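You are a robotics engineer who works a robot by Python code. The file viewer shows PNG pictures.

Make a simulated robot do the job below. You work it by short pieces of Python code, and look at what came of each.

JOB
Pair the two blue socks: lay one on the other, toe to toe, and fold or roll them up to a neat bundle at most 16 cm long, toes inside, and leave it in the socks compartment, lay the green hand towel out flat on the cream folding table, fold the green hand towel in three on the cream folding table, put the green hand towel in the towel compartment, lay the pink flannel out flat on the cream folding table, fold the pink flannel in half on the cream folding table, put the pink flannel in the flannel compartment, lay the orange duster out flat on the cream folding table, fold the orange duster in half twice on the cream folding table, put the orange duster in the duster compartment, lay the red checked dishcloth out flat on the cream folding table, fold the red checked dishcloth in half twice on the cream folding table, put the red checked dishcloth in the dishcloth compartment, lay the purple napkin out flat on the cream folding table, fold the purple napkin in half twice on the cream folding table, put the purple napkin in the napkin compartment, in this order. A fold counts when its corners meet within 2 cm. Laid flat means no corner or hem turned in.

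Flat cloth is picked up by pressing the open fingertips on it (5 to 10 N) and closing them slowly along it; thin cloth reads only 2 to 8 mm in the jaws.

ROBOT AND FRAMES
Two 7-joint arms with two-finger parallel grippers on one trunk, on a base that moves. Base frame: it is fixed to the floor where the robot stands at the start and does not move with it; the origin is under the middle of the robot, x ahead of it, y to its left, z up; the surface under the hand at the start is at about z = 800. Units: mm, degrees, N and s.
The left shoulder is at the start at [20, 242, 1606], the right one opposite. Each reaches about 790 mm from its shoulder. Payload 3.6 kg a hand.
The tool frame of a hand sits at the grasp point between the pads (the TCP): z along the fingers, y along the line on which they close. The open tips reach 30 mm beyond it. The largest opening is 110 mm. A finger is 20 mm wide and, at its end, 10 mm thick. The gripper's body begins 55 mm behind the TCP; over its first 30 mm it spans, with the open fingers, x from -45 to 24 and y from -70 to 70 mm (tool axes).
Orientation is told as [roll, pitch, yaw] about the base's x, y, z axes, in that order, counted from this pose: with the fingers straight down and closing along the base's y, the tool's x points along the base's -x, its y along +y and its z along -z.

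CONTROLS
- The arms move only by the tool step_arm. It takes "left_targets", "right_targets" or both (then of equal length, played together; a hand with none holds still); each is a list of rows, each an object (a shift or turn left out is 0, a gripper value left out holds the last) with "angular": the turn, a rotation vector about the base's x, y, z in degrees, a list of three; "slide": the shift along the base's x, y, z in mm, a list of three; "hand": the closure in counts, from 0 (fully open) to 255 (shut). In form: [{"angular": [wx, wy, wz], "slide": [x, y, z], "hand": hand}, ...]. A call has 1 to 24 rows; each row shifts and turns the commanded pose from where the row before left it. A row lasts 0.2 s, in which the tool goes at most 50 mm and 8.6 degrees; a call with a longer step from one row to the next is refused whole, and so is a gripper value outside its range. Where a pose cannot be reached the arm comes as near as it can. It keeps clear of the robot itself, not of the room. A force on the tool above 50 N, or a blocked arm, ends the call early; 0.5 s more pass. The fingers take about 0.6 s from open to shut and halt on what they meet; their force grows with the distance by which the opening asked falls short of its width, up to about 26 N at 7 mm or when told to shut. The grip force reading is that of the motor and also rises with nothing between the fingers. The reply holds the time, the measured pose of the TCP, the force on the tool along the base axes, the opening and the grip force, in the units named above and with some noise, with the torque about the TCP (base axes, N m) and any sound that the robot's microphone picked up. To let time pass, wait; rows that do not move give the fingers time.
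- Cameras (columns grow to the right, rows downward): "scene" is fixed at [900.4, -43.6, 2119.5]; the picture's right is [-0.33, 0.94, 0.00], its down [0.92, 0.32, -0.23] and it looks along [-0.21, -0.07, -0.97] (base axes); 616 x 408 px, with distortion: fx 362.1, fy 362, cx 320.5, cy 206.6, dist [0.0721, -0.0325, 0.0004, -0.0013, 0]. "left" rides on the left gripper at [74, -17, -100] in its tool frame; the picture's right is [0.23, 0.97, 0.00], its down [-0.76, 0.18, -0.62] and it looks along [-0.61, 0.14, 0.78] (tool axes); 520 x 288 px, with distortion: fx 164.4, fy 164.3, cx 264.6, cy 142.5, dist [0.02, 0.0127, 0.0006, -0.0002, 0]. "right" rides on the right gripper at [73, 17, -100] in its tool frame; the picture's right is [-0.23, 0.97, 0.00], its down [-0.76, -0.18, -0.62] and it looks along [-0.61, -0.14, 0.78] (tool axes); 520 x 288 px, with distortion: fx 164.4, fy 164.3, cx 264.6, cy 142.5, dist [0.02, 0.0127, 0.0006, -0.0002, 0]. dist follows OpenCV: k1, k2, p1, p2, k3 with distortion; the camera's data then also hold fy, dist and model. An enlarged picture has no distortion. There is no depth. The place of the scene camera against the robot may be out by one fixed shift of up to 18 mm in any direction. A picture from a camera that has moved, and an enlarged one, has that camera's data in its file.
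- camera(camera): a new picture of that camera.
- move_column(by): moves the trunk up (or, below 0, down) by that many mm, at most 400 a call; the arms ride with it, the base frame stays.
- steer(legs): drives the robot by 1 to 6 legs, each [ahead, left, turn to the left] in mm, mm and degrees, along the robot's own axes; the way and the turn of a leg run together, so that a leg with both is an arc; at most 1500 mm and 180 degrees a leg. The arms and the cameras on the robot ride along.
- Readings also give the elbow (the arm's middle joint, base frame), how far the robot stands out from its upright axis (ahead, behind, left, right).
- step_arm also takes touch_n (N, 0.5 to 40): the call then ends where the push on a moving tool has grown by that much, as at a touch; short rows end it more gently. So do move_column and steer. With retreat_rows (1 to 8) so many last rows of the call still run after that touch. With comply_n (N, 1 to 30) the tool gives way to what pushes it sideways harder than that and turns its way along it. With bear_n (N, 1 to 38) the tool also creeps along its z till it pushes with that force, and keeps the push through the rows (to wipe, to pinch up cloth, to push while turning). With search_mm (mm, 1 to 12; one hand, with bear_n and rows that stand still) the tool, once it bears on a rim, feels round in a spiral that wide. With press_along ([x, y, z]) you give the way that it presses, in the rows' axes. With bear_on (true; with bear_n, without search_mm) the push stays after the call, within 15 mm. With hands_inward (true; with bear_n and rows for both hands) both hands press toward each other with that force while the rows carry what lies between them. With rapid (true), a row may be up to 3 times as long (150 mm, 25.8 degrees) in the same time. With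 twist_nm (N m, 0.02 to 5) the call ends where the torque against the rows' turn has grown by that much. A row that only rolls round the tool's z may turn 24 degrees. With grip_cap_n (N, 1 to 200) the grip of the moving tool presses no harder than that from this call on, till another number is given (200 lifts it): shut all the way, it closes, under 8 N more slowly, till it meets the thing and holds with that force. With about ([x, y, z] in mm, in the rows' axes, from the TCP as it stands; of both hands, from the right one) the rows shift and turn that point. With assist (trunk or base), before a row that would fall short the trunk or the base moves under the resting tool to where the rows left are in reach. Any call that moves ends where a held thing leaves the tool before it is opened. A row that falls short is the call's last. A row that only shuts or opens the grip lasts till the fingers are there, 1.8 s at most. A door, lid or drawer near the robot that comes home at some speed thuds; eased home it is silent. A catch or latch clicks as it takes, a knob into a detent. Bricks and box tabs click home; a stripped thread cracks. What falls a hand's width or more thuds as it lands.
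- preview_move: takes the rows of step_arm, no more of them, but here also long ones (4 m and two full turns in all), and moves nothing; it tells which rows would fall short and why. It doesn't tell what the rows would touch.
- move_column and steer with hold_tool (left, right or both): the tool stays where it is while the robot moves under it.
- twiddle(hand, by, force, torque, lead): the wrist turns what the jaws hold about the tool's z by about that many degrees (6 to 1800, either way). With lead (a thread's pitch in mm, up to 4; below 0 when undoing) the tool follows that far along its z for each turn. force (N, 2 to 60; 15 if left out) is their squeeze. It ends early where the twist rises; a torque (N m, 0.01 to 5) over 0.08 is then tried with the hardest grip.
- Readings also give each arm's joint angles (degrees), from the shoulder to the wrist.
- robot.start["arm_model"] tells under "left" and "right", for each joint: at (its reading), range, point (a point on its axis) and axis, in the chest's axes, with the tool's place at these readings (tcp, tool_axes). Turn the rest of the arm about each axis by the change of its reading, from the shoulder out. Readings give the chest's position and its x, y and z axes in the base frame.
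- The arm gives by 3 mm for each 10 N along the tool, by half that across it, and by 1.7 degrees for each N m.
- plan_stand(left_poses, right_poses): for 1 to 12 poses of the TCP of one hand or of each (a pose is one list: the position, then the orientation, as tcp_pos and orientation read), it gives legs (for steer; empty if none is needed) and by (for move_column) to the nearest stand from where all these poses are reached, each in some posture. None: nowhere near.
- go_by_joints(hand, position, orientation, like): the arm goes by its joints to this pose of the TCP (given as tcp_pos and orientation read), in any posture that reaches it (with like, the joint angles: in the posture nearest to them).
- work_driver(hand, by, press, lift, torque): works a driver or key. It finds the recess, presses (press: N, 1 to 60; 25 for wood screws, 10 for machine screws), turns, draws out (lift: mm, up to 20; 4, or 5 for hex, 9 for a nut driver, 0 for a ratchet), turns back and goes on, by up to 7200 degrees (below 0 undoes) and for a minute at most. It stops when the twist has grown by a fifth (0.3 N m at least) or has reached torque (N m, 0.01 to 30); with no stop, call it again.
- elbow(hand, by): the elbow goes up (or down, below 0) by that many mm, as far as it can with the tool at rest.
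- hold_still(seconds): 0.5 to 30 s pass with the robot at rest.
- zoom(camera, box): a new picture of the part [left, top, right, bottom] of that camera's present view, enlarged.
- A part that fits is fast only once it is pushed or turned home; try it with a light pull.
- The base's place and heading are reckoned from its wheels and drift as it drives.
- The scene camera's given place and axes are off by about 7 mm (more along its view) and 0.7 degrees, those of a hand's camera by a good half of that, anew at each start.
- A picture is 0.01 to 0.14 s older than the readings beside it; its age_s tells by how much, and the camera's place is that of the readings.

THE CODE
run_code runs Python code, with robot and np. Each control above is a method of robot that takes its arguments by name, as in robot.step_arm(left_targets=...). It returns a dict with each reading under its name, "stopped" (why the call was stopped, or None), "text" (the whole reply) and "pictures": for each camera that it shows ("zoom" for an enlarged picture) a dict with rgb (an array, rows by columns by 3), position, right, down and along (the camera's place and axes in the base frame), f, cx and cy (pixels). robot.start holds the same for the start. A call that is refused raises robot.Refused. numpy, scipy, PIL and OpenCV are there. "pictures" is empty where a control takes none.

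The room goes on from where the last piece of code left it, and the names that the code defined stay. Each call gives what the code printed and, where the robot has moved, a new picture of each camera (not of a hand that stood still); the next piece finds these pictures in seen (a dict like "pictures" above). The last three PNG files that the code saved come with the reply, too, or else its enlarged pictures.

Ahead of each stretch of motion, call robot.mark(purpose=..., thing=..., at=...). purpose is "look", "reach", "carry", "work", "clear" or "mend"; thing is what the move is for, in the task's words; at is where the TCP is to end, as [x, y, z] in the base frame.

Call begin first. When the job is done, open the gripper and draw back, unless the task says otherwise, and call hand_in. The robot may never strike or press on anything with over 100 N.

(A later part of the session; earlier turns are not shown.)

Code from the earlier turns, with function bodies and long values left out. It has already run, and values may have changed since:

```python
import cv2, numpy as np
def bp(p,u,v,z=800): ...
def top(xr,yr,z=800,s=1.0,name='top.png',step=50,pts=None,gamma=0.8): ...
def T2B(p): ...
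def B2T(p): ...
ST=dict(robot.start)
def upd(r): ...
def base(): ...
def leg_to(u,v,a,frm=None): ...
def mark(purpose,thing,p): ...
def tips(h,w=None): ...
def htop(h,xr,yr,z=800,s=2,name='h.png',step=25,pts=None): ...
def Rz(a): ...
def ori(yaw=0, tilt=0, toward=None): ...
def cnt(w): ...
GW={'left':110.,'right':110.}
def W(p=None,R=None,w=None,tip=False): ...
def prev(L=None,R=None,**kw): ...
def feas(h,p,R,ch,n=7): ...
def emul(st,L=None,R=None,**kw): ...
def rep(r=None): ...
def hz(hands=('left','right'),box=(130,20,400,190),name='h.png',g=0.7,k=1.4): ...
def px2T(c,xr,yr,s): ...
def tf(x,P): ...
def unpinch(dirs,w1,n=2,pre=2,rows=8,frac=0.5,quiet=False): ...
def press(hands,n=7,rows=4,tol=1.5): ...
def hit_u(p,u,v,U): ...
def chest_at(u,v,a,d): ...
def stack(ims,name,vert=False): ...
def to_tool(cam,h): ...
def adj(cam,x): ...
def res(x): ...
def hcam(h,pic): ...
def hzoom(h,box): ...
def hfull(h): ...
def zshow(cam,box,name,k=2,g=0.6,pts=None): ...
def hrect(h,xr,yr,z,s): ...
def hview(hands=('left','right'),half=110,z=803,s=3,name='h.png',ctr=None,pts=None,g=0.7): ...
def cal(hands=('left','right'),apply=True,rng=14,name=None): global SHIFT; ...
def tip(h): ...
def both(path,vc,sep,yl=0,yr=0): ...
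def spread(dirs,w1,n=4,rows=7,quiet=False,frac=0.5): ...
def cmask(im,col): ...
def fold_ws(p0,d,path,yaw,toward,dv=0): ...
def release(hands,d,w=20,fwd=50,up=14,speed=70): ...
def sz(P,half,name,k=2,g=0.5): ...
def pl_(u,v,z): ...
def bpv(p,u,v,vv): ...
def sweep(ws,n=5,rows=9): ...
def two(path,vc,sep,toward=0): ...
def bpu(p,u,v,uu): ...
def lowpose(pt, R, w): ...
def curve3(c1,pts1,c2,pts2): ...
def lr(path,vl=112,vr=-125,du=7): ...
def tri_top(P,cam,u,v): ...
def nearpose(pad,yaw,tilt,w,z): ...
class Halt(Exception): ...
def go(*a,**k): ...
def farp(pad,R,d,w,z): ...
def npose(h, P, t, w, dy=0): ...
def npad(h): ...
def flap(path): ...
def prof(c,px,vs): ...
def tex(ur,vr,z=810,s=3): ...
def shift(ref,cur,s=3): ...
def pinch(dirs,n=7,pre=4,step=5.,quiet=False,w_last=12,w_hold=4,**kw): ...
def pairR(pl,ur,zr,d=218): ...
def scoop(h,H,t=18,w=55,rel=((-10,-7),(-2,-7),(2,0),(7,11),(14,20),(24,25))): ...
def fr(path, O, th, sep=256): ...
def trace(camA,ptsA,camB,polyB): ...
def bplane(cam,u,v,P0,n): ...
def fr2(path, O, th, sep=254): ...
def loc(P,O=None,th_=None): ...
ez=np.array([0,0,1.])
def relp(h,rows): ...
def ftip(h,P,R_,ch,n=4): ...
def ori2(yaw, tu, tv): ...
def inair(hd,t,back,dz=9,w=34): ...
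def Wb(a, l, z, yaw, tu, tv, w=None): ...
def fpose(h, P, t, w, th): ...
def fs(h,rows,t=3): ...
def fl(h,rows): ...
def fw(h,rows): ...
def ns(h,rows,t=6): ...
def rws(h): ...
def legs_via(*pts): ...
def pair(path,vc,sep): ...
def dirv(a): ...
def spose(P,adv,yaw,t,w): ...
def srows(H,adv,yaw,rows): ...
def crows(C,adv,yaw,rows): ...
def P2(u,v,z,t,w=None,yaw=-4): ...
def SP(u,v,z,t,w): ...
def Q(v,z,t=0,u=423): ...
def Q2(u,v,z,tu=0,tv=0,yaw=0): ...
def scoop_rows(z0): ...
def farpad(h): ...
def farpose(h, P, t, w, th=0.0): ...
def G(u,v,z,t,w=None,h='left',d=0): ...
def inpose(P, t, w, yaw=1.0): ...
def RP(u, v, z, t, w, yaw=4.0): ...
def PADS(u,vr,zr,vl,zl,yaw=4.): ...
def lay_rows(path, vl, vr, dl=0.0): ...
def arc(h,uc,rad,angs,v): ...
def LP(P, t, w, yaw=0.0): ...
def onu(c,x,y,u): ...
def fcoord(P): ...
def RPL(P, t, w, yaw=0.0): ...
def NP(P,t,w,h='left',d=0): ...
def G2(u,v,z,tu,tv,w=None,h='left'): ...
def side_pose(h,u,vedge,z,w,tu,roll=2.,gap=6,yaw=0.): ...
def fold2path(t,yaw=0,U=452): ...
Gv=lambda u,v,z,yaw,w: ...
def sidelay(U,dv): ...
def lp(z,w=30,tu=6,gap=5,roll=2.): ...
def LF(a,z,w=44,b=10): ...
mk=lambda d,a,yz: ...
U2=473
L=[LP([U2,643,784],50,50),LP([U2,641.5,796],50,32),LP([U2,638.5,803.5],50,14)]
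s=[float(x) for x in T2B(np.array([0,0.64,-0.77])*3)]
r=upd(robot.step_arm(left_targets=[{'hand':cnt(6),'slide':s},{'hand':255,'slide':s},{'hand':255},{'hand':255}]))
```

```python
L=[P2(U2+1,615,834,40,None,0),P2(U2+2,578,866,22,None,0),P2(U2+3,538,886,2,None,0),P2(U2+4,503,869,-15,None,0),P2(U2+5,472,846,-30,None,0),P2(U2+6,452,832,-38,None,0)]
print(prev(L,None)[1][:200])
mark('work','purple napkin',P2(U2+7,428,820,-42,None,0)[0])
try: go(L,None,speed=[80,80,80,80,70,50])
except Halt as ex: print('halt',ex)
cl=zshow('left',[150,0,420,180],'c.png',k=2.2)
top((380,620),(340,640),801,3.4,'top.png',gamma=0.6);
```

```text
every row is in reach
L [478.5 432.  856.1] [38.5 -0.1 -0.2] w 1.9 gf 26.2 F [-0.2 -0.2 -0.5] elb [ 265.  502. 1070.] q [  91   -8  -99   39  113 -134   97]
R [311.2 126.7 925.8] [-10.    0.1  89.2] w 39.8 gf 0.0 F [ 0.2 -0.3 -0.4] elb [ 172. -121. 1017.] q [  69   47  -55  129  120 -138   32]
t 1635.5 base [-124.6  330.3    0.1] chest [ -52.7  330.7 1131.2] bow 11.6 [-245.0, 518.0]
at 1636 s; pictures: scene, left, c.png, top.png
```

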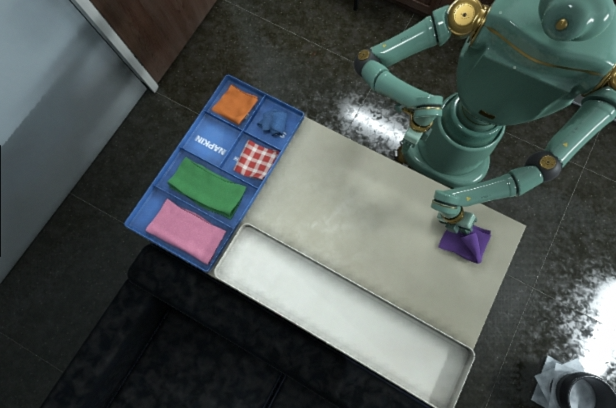

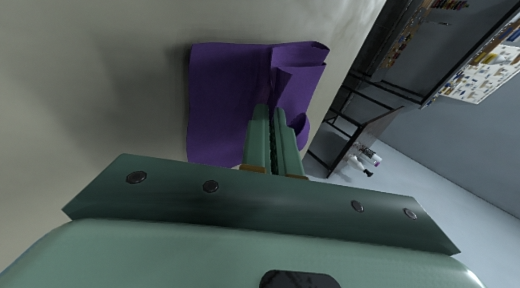

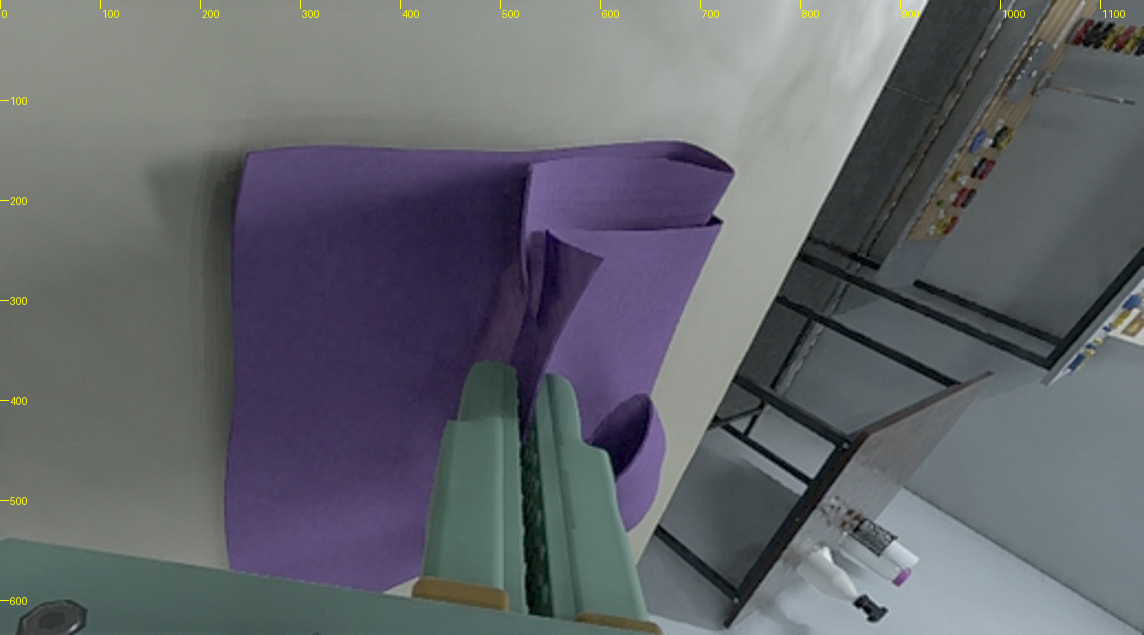

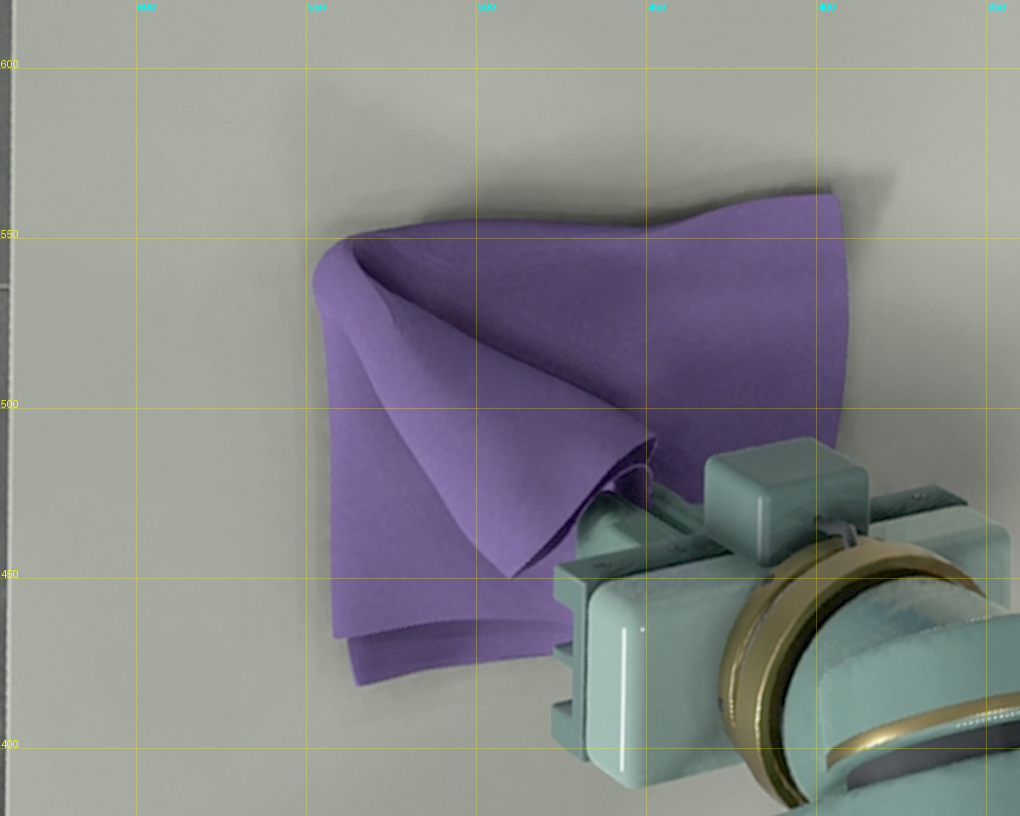

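```python
print(tip('left'),cl['position'])
print('flap corner',tri_top([450,490,801],cl,648,395))
print('flap 2',tri_top([491,447,801],cl,625,530))
print('outer fold near',tri_top([432,542,801],cl,722,222),'inner',tri_top([418,535,801],cl,733,172))
for z in (802,806,810): print('right corner',bp(cl,247,153,z))
cs=sz([490,490,820],22,'a.png',g=0.6)
c2=zshow('left',[250,85,340,165],'c.png',k=2,g=0.5)
c3=zshow('right',[0,0,520,288],'b.png',k=2,g=0.6)
```

```text
[478.6 450.7 832.6] [408.1 358.1 918.7]
flap corner (array([467.2, 474.9, 851.2]), 0.0)
flap 2 (array([497.9, 443.7, 864.1]), 17.3)
outer fold near (array([437.7, 536.8, 815.6]), 0.5) inner (array([424.2, 529.6, 816.6]), 0.5)
right corner [434.9 400.8 802. ]
right corner [434.  399.3 806. ]
right corner [433.1 397.9 810. ]
at 1636 s; pictures: a.png, c.png, b.png
```

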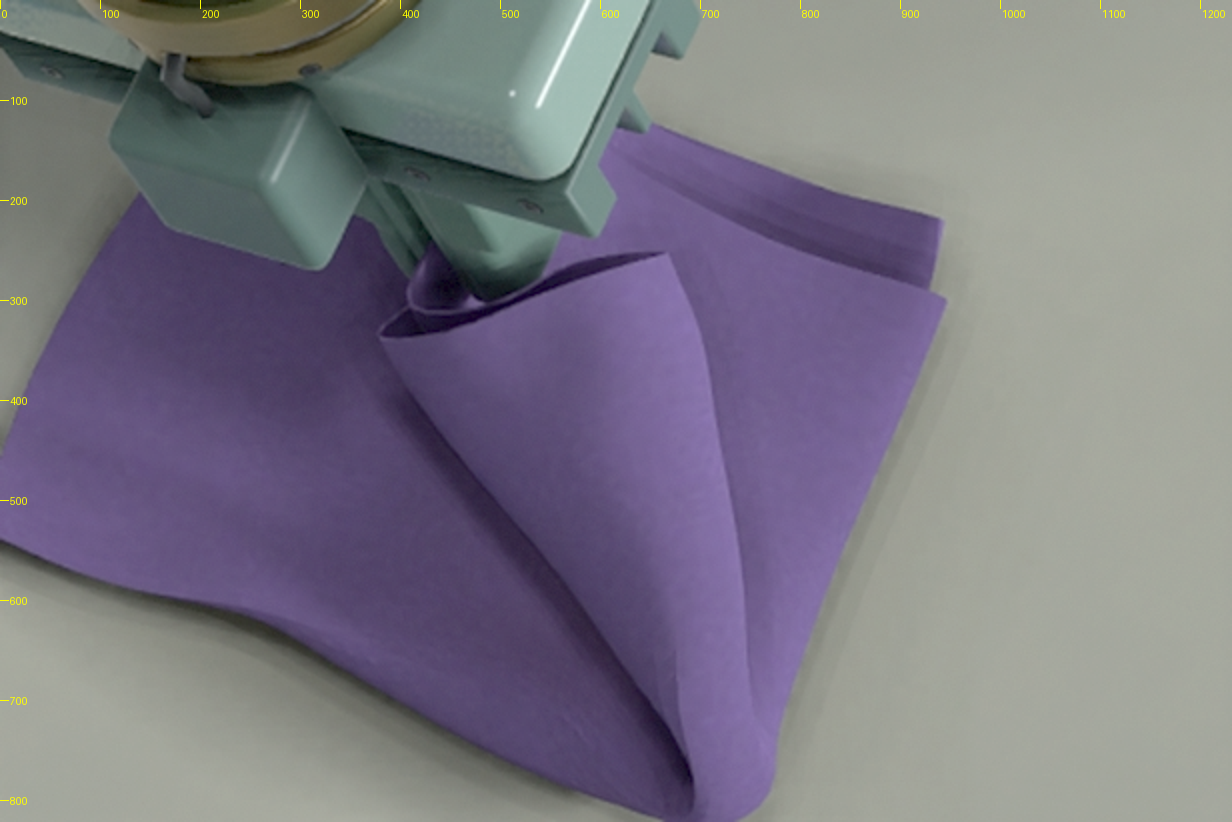

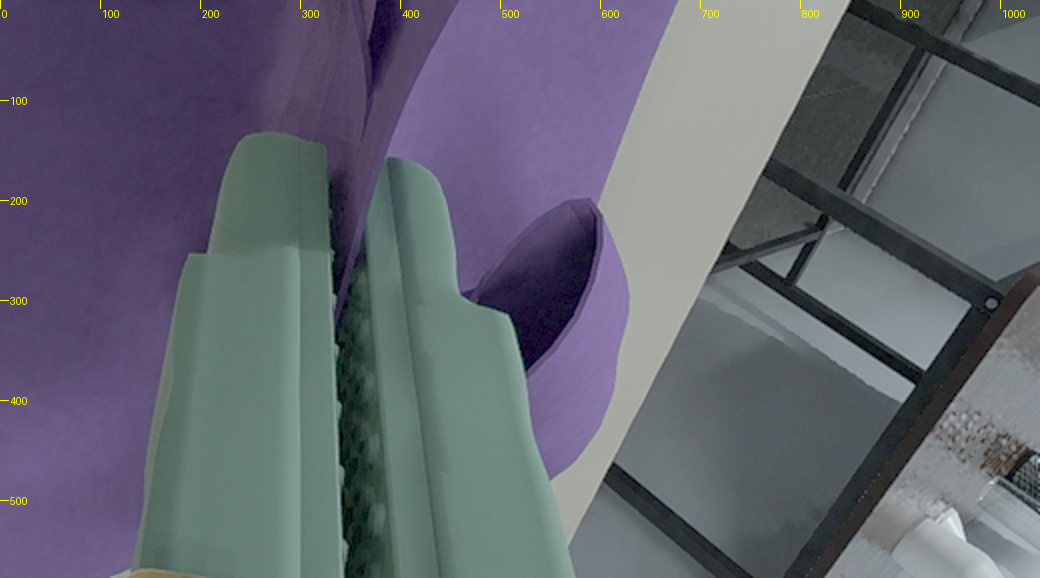

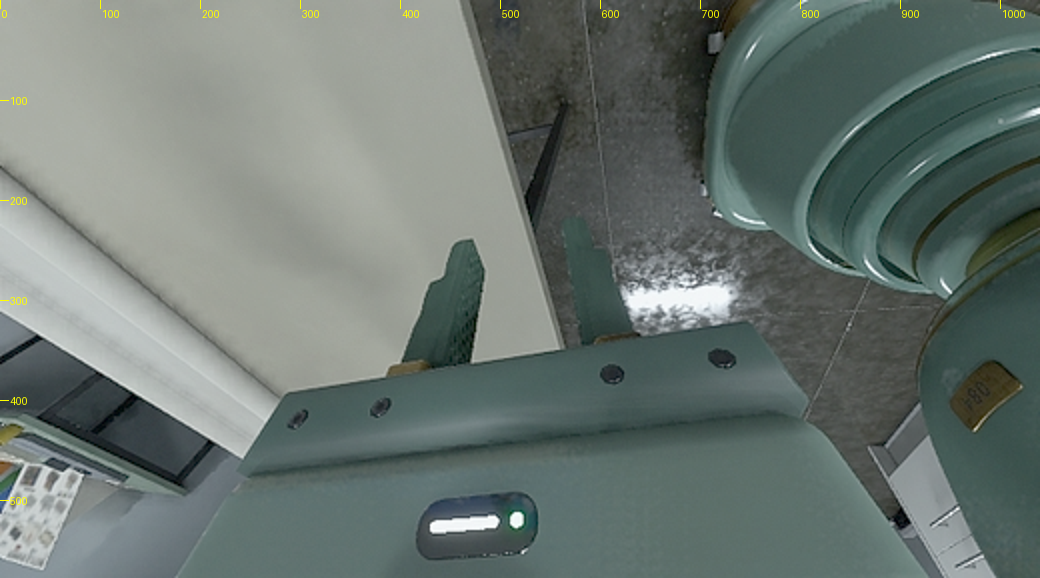

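```python
L=[P2(U2+6,438,824,-42,None,0),P2(U2+7,427,819,-44,None,0)]
print(prev(L,None)[1][:200])
try: go(L,None,speed=40)
except Halt as ex: print('halt',ex)
print(tip('left'))
cl=zshow('left',[190,10,370,150],'c.png',k=2.2)
top((380,620),(340,640),801,3.4,'top.png',gamma=0.6);
```

```text
left hand would fall short: row 1 (row 1: the arm is stretched; short by 10.0 mm and 2.0 degrees; the last pose is in reach with the trunk moved by -100.0 mm; with assist the robot looks for a place f
Traceback (most recent call last):
  File "code759", line 3, in <module>
    try: go(L,None,speed=40)
         ~~^^^^^^^^^^^^^^^^^
  File "code160", line 4, in go
    r=_go(*a,**k)
  File "code11", line 66, in go
    if 'every row is in reach' not in t or 'short' in t: raise RuntimeError('not moved: '+t)
                                                         ^^^^^^^^^^^^^^^^^^^^^^^^^^^^^^^^^^^
RuntimeError: not moved: left hand would fall short: row 4 (row 4: the arm is stretched; short by 7.0 mm and 1.0 degrees; the last pose is in reach with the trunk moved by -100.0 mm; with assist the robot looks for a place from which the rows are in reach)
at 1636 s; pictures: scene
```

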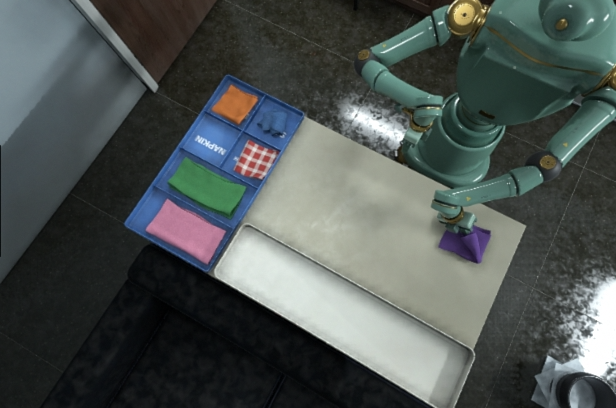

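```python
U=480
path=[P2(478,451,832,-38,None,0),P2(U,438,824,-42,None,0),P2(U,422,819,-44,None,0),RPL([U,420,819],42,34),RPL([U,392,822],36,36),RPL([U,380,856],22,30),G(445,470,850,5,4),G(445,470,806,5,4),G(500,470,810,5,100),G(500,470,850,0,60)]
V=455
front=[G(490,470,830,0),G(490,470,803,0),G(372,470,803,0),G(330,V,850,35,50),NP([292,V,776],72,56),NP([338,V,775],72,56),NP([338,V,802],72,4),G(360,V,832,62),G(393,V,880,42),G(424,V,926,20),G(425,V,990,12,0)]
pin=[G(400,300,880,10,30,'right'),G(455,410,830,10,20,'right'),G(455,410,803,10,20,'right')]
for st in [(-100,332,0,480),(-85,332,0,480),(-70,332,0,480),(-85,360,0,480),(-60,360,0,480),(-60,400,0,480)]:
    print(st,emul(st,path)[:110],'|',emul(st,front)[:110],'|',emul(st,[G(480,600,900,0)],pin)[:100])
```

```text
(-100, 332, 0, 480) ok | ok | ok
(-85, 332, 0, 480) ok | left hand would fall short: row 13, 14 (row 13: joint 4 at its end (1 is at the shoulder); short by 32.0 mm an | ok
(-70, 332, 0, 480) ok | left hand would fall short: row 12, 13, 14 (row 12: joint 4 at its end (1 is at the shoulder); short by 10.0 m | ok
(-85, 360, 0, 480) ok | left hand would fall short: row 13, 14, 15, 16, 17 (row 13: the arm would meet the robot's body; short by 13.0 | ok
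(-60, 360, 0, 480) ok | left hand would fall short: row 12, 13, 14, 15, 16, 17 (row 12: joint 4 at its end (1 is at the shoulder); sho | ok
(-60, 400, 0, 480) left hand would fall short: row 2 (row 2: joint 2 at its end (1 is at the shoulder); short by 3.0 mm and 0.0 d | left hand would fall short: row 13, 14, 15, 16, 17 (row 13: the arm would meet the robot's body; short by 33.0 | ok
at 1636 s; pictures: scene
```

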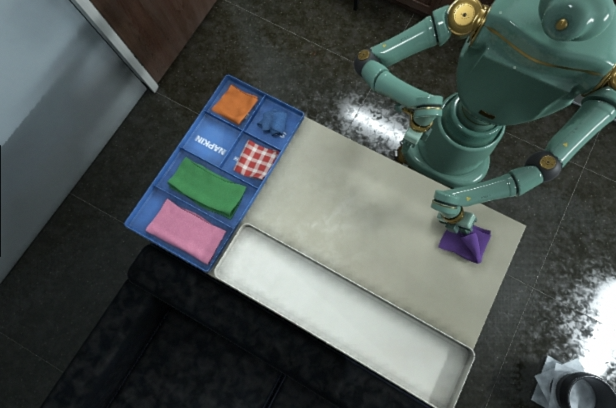

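```python
mark('work','purple napkin',P2(U2+7,428,820,-43,None,0)[0])
r=upd(robot.steer(legs=[leg_to(-100,330,0,frm=base())],hold_tool='left'));rep(r)
L=[P2(U2+6,438,824,-42,None,0),P2(U2+7,429,820,-44,None,0)]
print(prev(L,None)[1][:200])
try: go(L,None,speed=40)
except Halt as ex: print('halt',ex)
print(tip('left'))
cl=zshow('left',[190,10,370,150],'c.png',k=2.2)
top((380,620),(340,640),801,3.4,'top.png',gamma=0.6);
```

```text
L [477.3 433.3 857.2] [38.6 -0.1  0.3] w 1.9 gf 25.7 F [-0.   0.3  0. ] elb [ 300.  531. 1076.] q [  93   -2 -101   53  121 -139  108]
R [335.9 127.  928.2] [-10.    0.1  89.1] w 39.8 gf 0.1 F [-0.9 -0.  -0.3] elb [ 194. -123. 1017.] q [  69   47  -55  129  120 -138   32]
t 1636.8 base [-98.9 335.9  -0.3] chest [ -28.   331.  1132.4] bow 11.6 [-246.0, 517.0]
every row is in reach
L [480.9 406.9 841.4] [44.   0.1 -0.2] w 1.9 gf 26.2 F [ 0.2 -0.6  0.5] elb [ 279.  468. 1058.] q [  89  -14 -103   34  115 -139  102]
R [336.3 127.1 927.9] [-10.    0.1  89.1] w 39.8 gf 0.0 F [-0.5  0.1 -0.2] elb [ 194. -123. 1017.] q [  69   47  -55  129  120 -138   32]
t 1638.3 base [-98.9 335.9  -0.2] chest [ -27.3  332.1 1132.4] bow 11.6 [-246.0, 517.0]
[480.9 427.7 819.8]
at 1639 s; pictures: scene, right, left, c.png, top.png
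```

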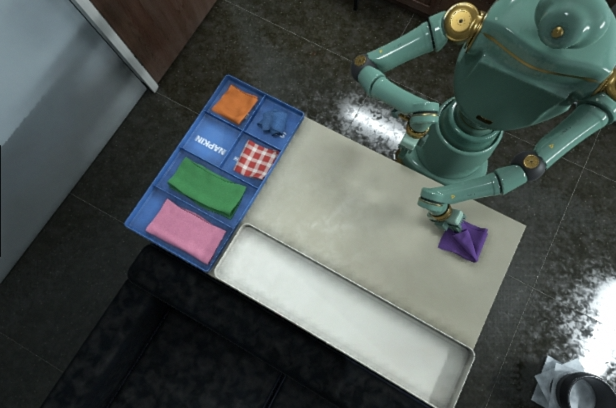

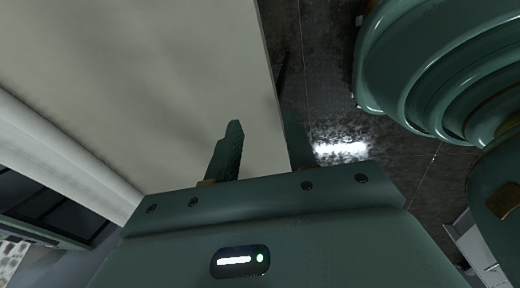

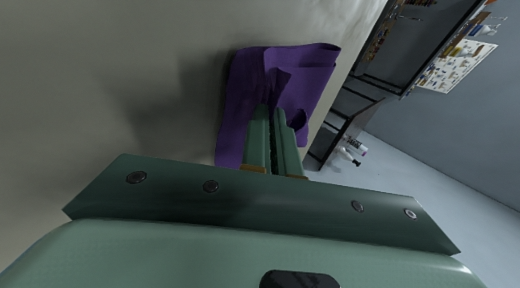

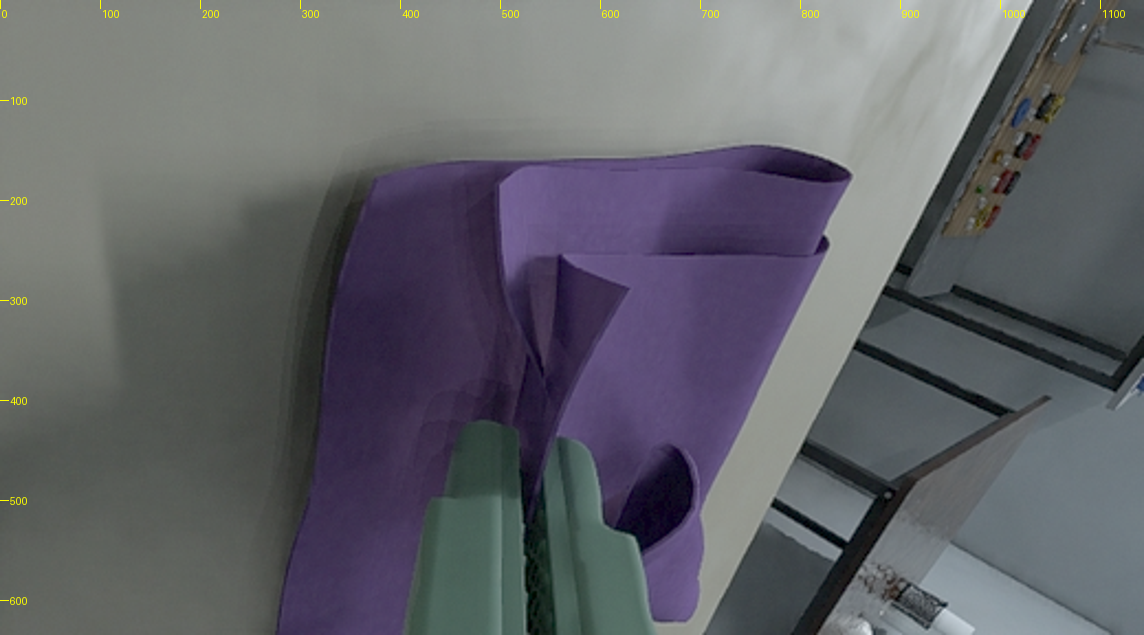

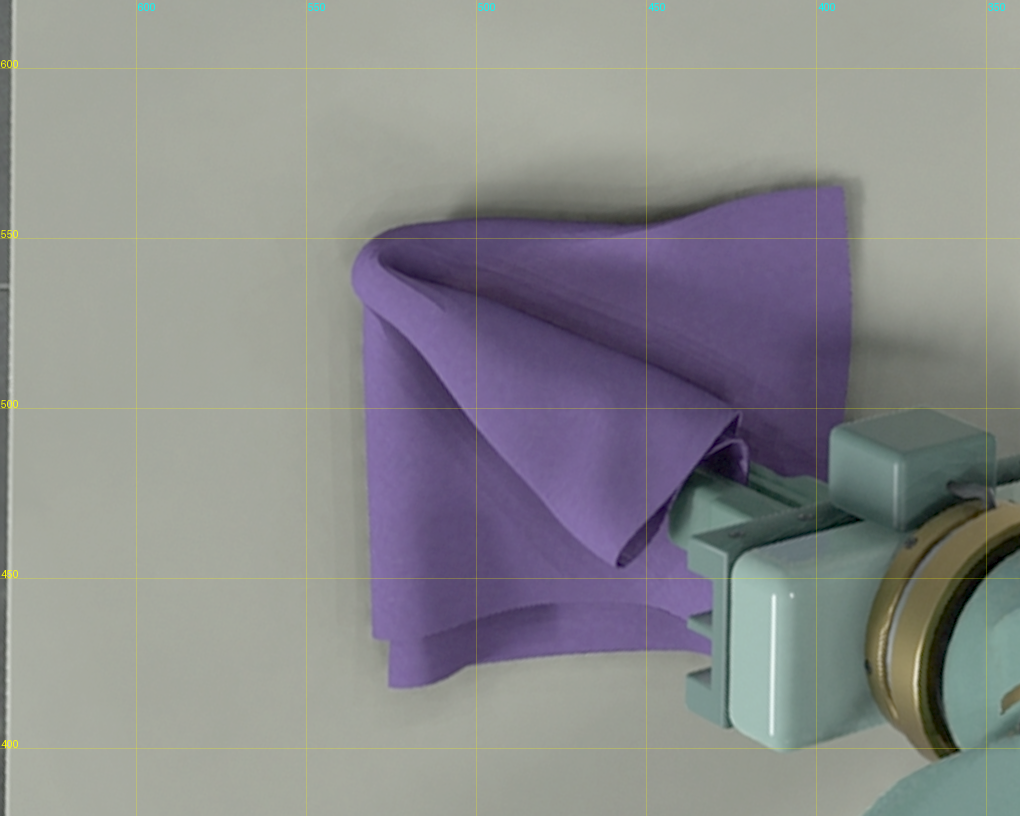

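```python
print(cl['position'])
for z in (804,808,812): print(z,'right corner',bp(cl,376,180,z).round(1),'inner bend',bp(cl,520,167,z).round(1),'outer bend',bp(cl,562,256,z).round(1))
for z in (812,818,824,830,836): print(z,'inner corner',bp(cl,497,185,z).round(1),'outer corner',bp(cl,628,288,z).round(1))
print('flap',tri_top([453,458,801],cl,675,445))
cs=sz([470,450,820],18,'a.png',g=0.6)
c2=zshow('left',[230,35,330,115],'c.png',k=2,g=0.5)
```

```text
[412.2 328.9 896. ]
804 right corner [435.5 401.  804. ] inner bend [432.4 428.5 804. ] outer bend [446.2 444.4 804. ]
808 right corner [434.5 397.8 808. ] inner bend [431.6 424.2 808. ] outer bend [444.7 439.4 808. ]
812 right corner [433.5 394.7 812. ] inner bend [430.7 419.9 812. ] outer bend [443.2 434.4 812. ]
812 inner corner [433.2 416.  812. ] outer corner [449.5 456.2 812. ]
818 inner corner [431.7 409.7 818. ] outer corner [446.8 447.2 818. ]
824 inner corner [430.2 403.5 824. ] outer corner [444.1 438.1 824. ]
830 inner corner [428.7 397.3 830. ] outer corner [441.5 429.  830. ]
836 inner corner [427.2 391.1 836. ] outer corner [438.8 419.9 836. ]
flap (array([466.5, 447.1, 838.5]), 0.8)
at 1639 s; pictures: a.png, c.png
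```

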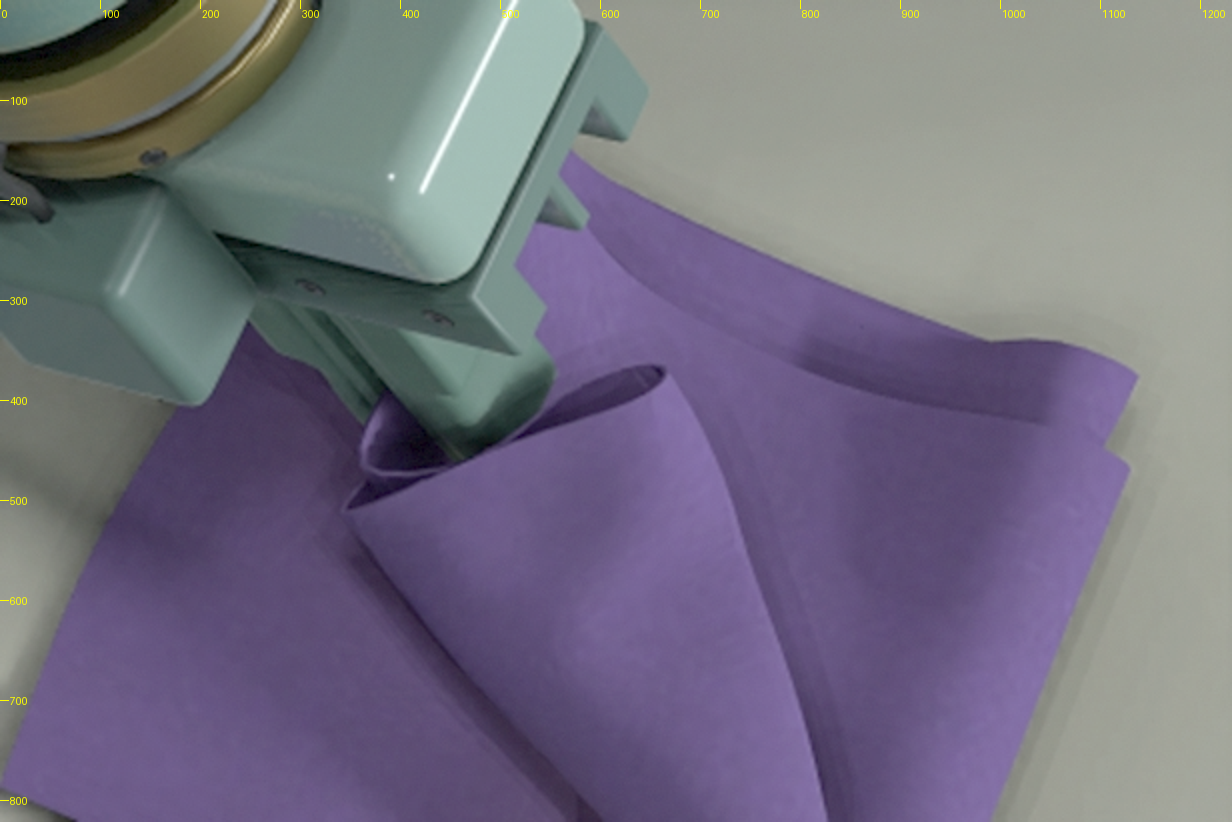

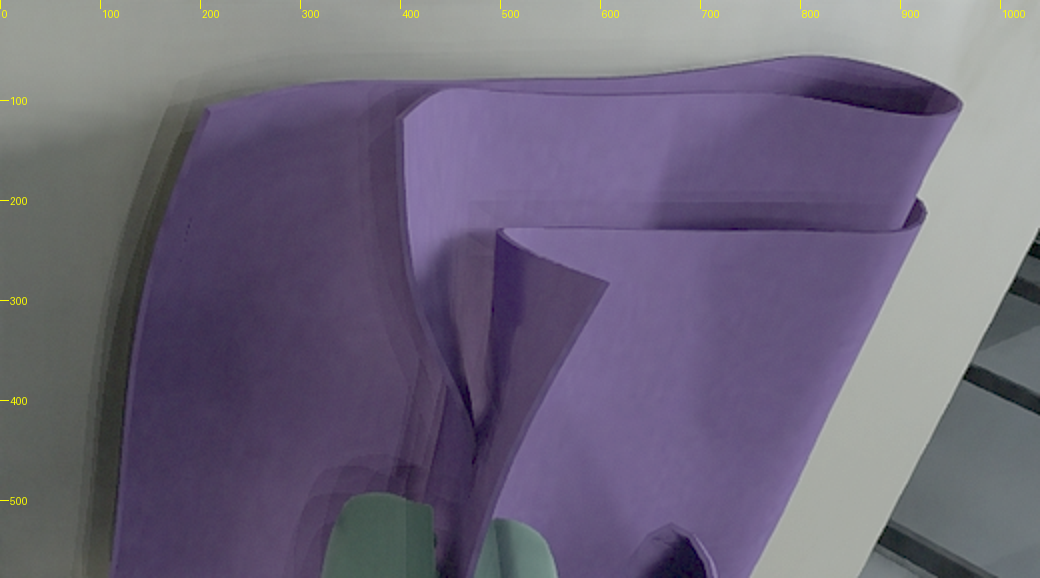

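```python
def UPL(P,t,w,yaw=0.):
    # left (upper) pad edge at P, fingers lean to the left by t
    b=dirv(yaw+90)*np.cos(np.radians(t))+ez*np.sin(np.radians(t))
    return W(np.array(P,float)-b*w/2,ori(yaw,t,yaw+90),w,tip=True)
P=np.array([481,428.5,820.5])
L=[UPL(P+[0,a,b],t,w) for a,b,t,w in ((0,1,41,8),(0,3,32,20),(-1,6,22,36),(-3,14,16,44),(-8,42,14,44))]
print(prev(L,None,speed=45)[1][:200])
mark('clear','purple napkin',L[-1][0])
try: go(L,None,speed=[45,45,45,50,90])
except Halt as ex: print('halt',ex)
cl=zshow('left',[190,10,400,170],'c.png',k=2.2)
top((380,620),(340,640),801,3.4,'top.png',gamma=0.6);
```

```text
every row is in reach
L [479.9 394.7 887.2] [13.8  0.2  0.4] w 44.4 gf 0.1 F [0.4 0.3 0.6] elb [ 301.  578. 1088.] q [  94    6  -88   64  118 -123  100]
R [336.3 127.2 927.8] [-10.    0.1  89.1] w 39.8 gf 0.0 F [0.6 0.6 0.2] elb [ 194. -123. 1017.] q [  69   47  -55  129  120 -138   32]
t 1640.3 base [-98.9 335.9  -0.2] chest [ -27.3  332.3 1132.4] bow 11.6 [-246.0, 517.0]
at 1640 s; pictures: scene, left, c.png, top.png
```

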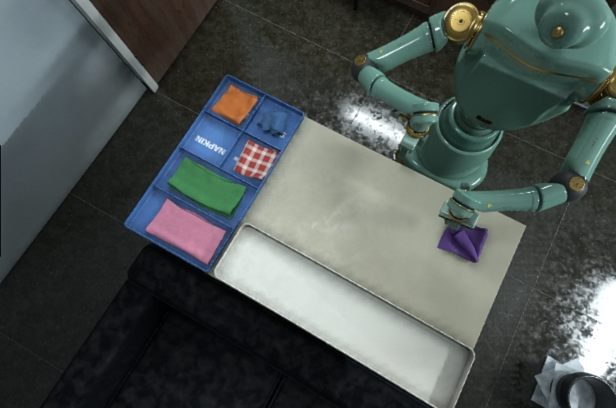

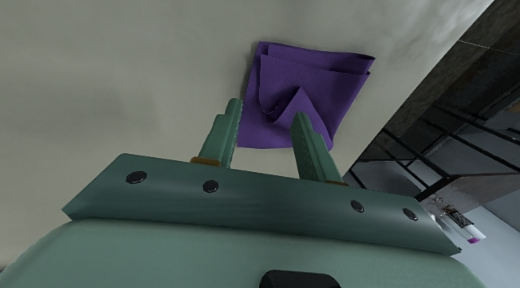

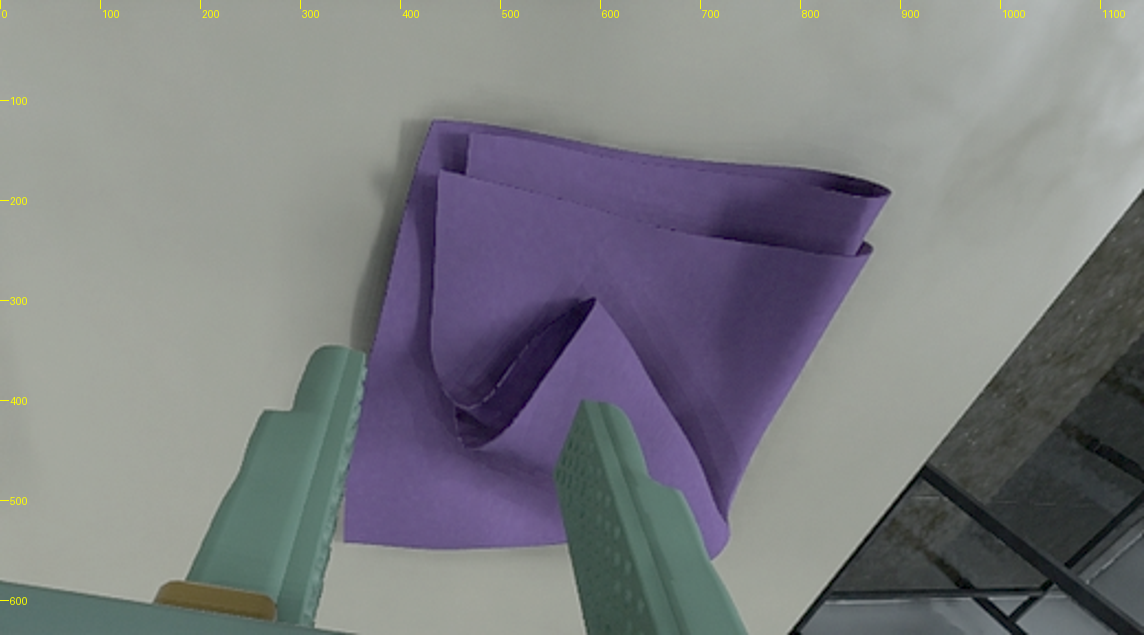

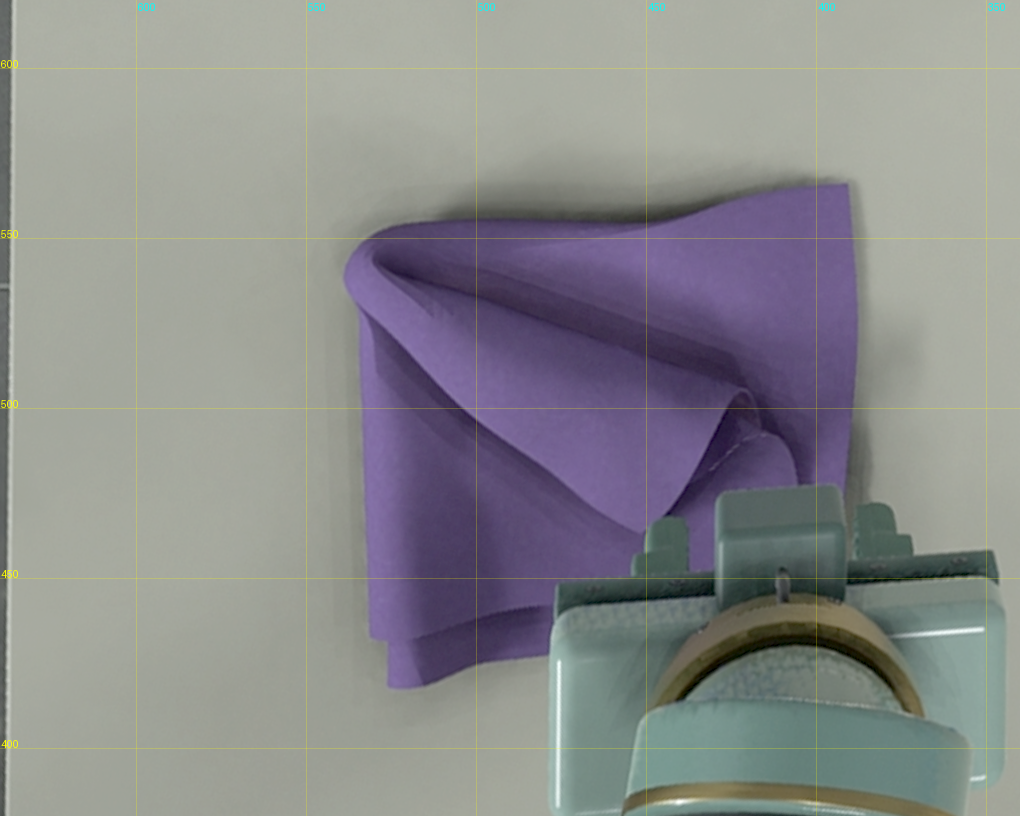

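```python
print('right',bp(cl,433,121,806).round(1),'inner',bp(cl,470,134,808).round(1),'outer',bp(cl,440,170,810).round(1))
print('flap tip',tri_top([464,448,801],cl,595,298),'bend',tri_top([506,422,801],cl,470,448),'far corner',tri_top([566,390,801],cl,345,541))
for z in (815,820,825,830):print(z,bp(cl,595,298,z).round(1))
c2=zshow('left',[240,70,330,150],'c.png',k=2,g=0.5)
cs=sz([490,470,820],20,'a.png',g=0.6)
```

```text
right [433.8 395.8 806. ] inner [434.3 404.4 808. ] outer [442.5 398.6 810. ]
flap tip (array([466.2, 447.2, 810.4]), 1.8) bend (array([511.2, 419.2, 820.2]), 2.0) far corner (array([565.7, 392.1, 800.5]), 1.9)
815 [464.2 446.4 815. ]
820 [462.5 443.4 820. ]
825 [460.9 440.5 825. ]
830 [459.2 437.6 830. ]
at 1640 s; pictures: c.png, a.png
```

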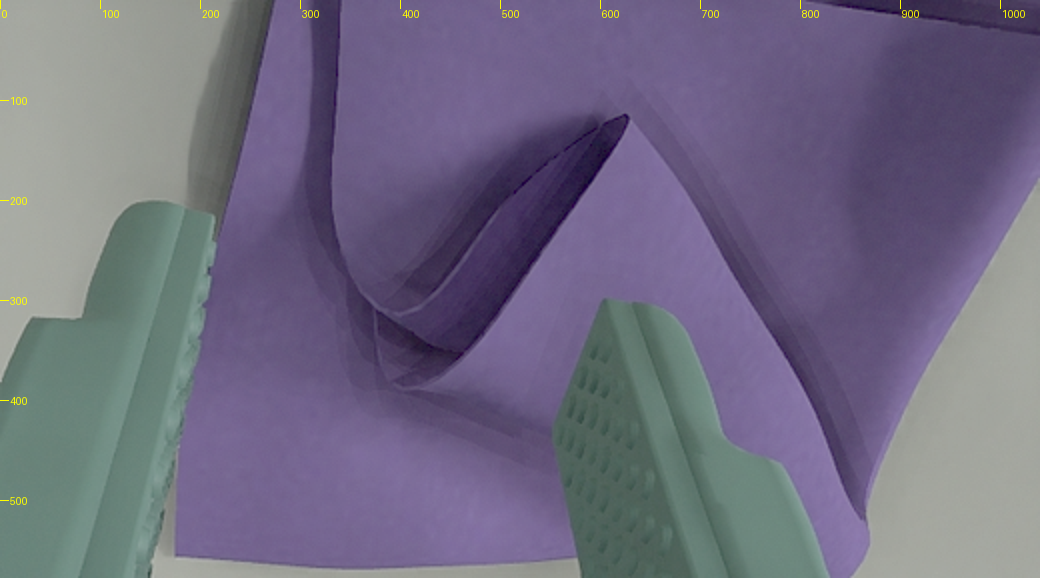

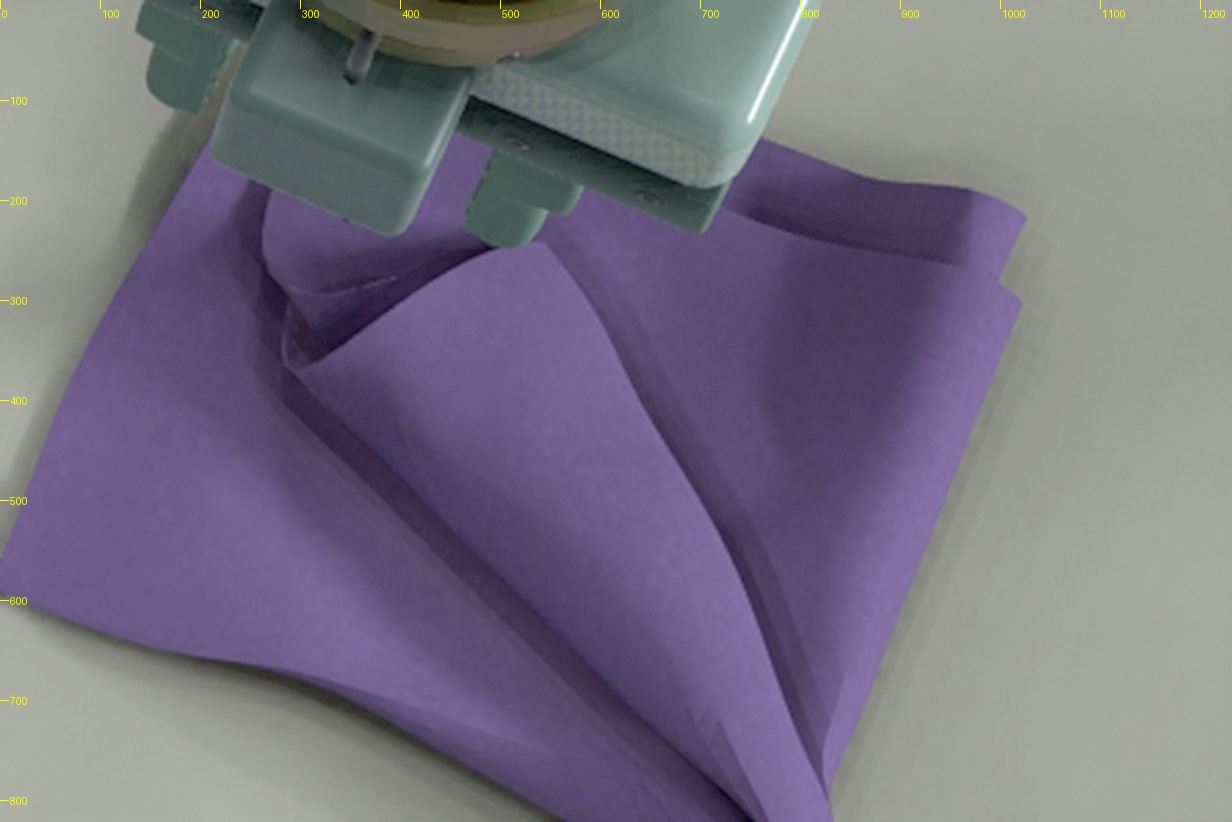

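```python
d=-8
L=[W([462,420,856],ori(-50,4,40),20,tip=True),G(452,434,836,2,3,'left',d),G(452,434,811,2,3,'left',d)]
print(prev(L+[G(503,427,806,2,105,'left',d)],None)[1][:200])
mark('mend','purple napkin',L[-1][0])
go(L,None,speed=[120,120,60])
print(tips('left').mean(1))
cl=zshow('left',[190,30,400,170],'c.png',k=2.2)
top((380,620),(340,640),801,3.4,'top.png',gamma=0.6);
```

```text
every row is in reach
L [451.5 432.6 839.4] [  2.2  -0.2 -98. ] w 4.0 gf 0.2 F [-0.7 -0.1 -0.7] elb [ 267.  659. 1002.] q [  74   21  -68   85  102 -119   -1]
R [336.3 127.2 927.9] [-10.    0.1  89.1] w 39.8 gf 0.1 F [-0.1  0.5  0.9] elb [ 194. -123. 1017.] q [  68   47  -55  129  120 -138   32]
t 1644.3 base [-98.9 335.9  -0.2] chest [ -27.5  332.1 1132.8] bow 11.6 [-246.0, 517.0]
[[445.7 433.4 809.2]
 [459.5 431.4 809.7]]
at 1644 s; pictures: scene, left, c.png, top.png
```

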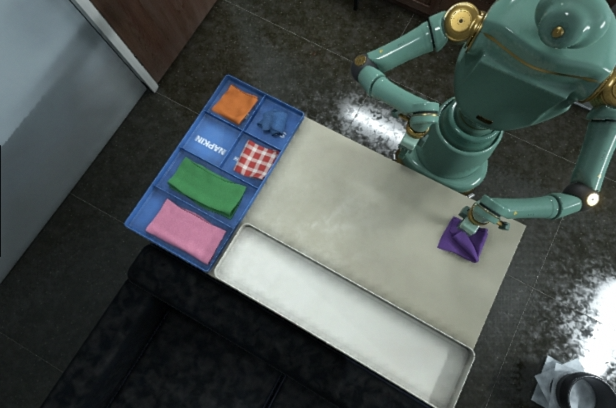

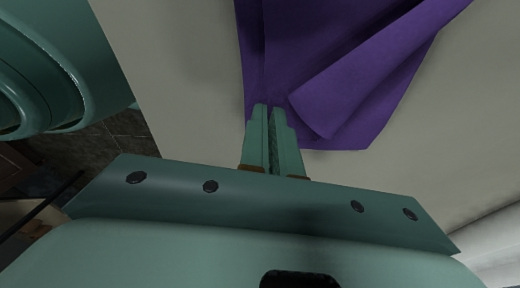

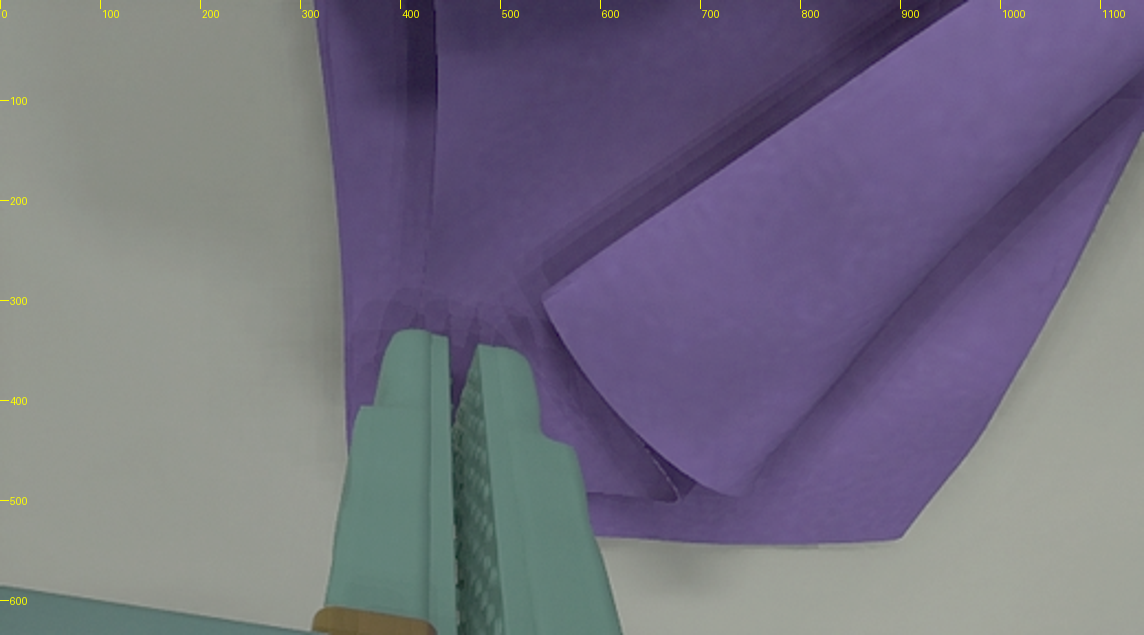

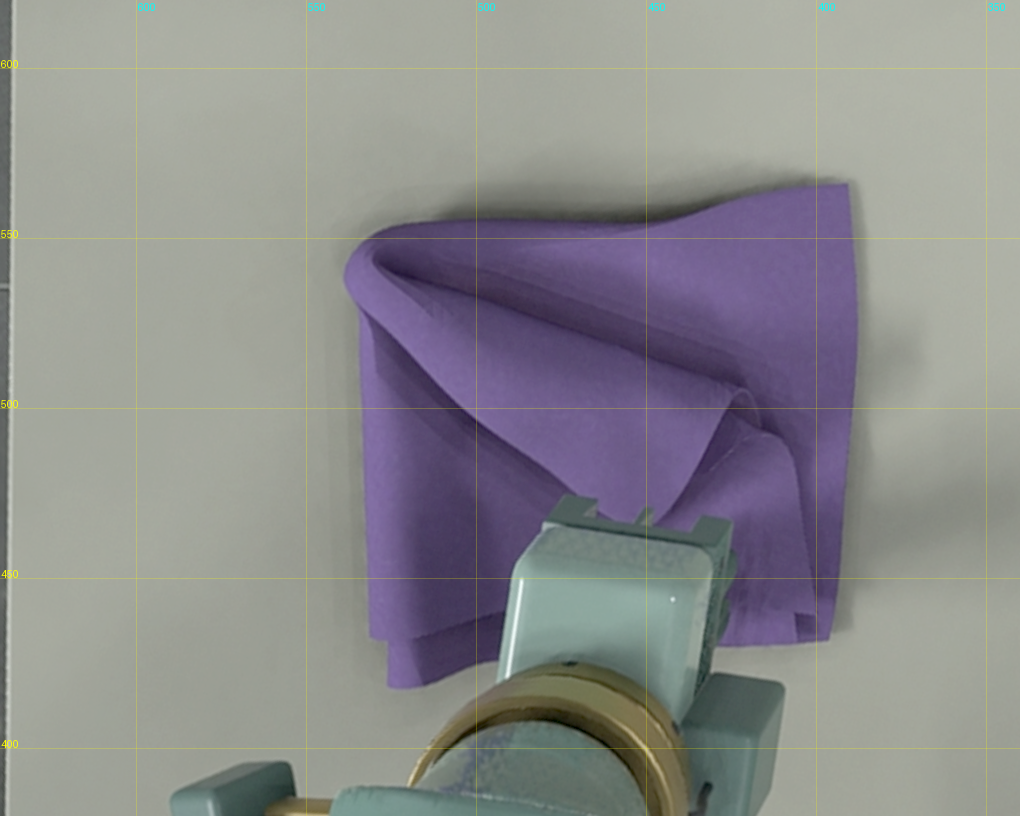

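```python
go([G(456,436,807,2,None,'left',d)],None,speed=40,quiet=True)
r=press(['left'],n=4,rows=4,tol=0.5);print(tip('left'),B2T(ST['left_contact_force']))
dv=dirv(d)
r=spread({'left':dv},58,n=4,rows=8)
print(tips('left').mean(1))
cl=zshow('left',[190,30,420,170],'c.png',k=2.2)
top((380,620),(340,640),801,3.4,'top.png',gamma=0.6);
```

```text
[456.4 434.4 803.4] [-0.9  0.3  4.2]
L [482.7 432.3 834.6] [  1.6   0.1 -98.1] w 58.1 gf 0.5 F [-1.3  0.6  4.9] elb [ 273.  635. 1004.] q [  76   17  -66   74  100 -117   -9]
R [336.1 127.2 928. ] [-10.    0.1  89.1] w 39.8 gf 0.1 F [-0.9  0.2 -0.2] elb [ 194. -122. 1017.] q [  68   47  -55  129  120 -138   32]
t 1648.3 base [-98.9 335.9  -0.2] chest [ -27.8  332.1 1132.8] bow 11.6 [-246.0, 517.0]
[[449.8 437.  803.7]
 [517.2 427.4 805.6]]
at 1648 s; pictures: scene, left, c.png, top.png
```

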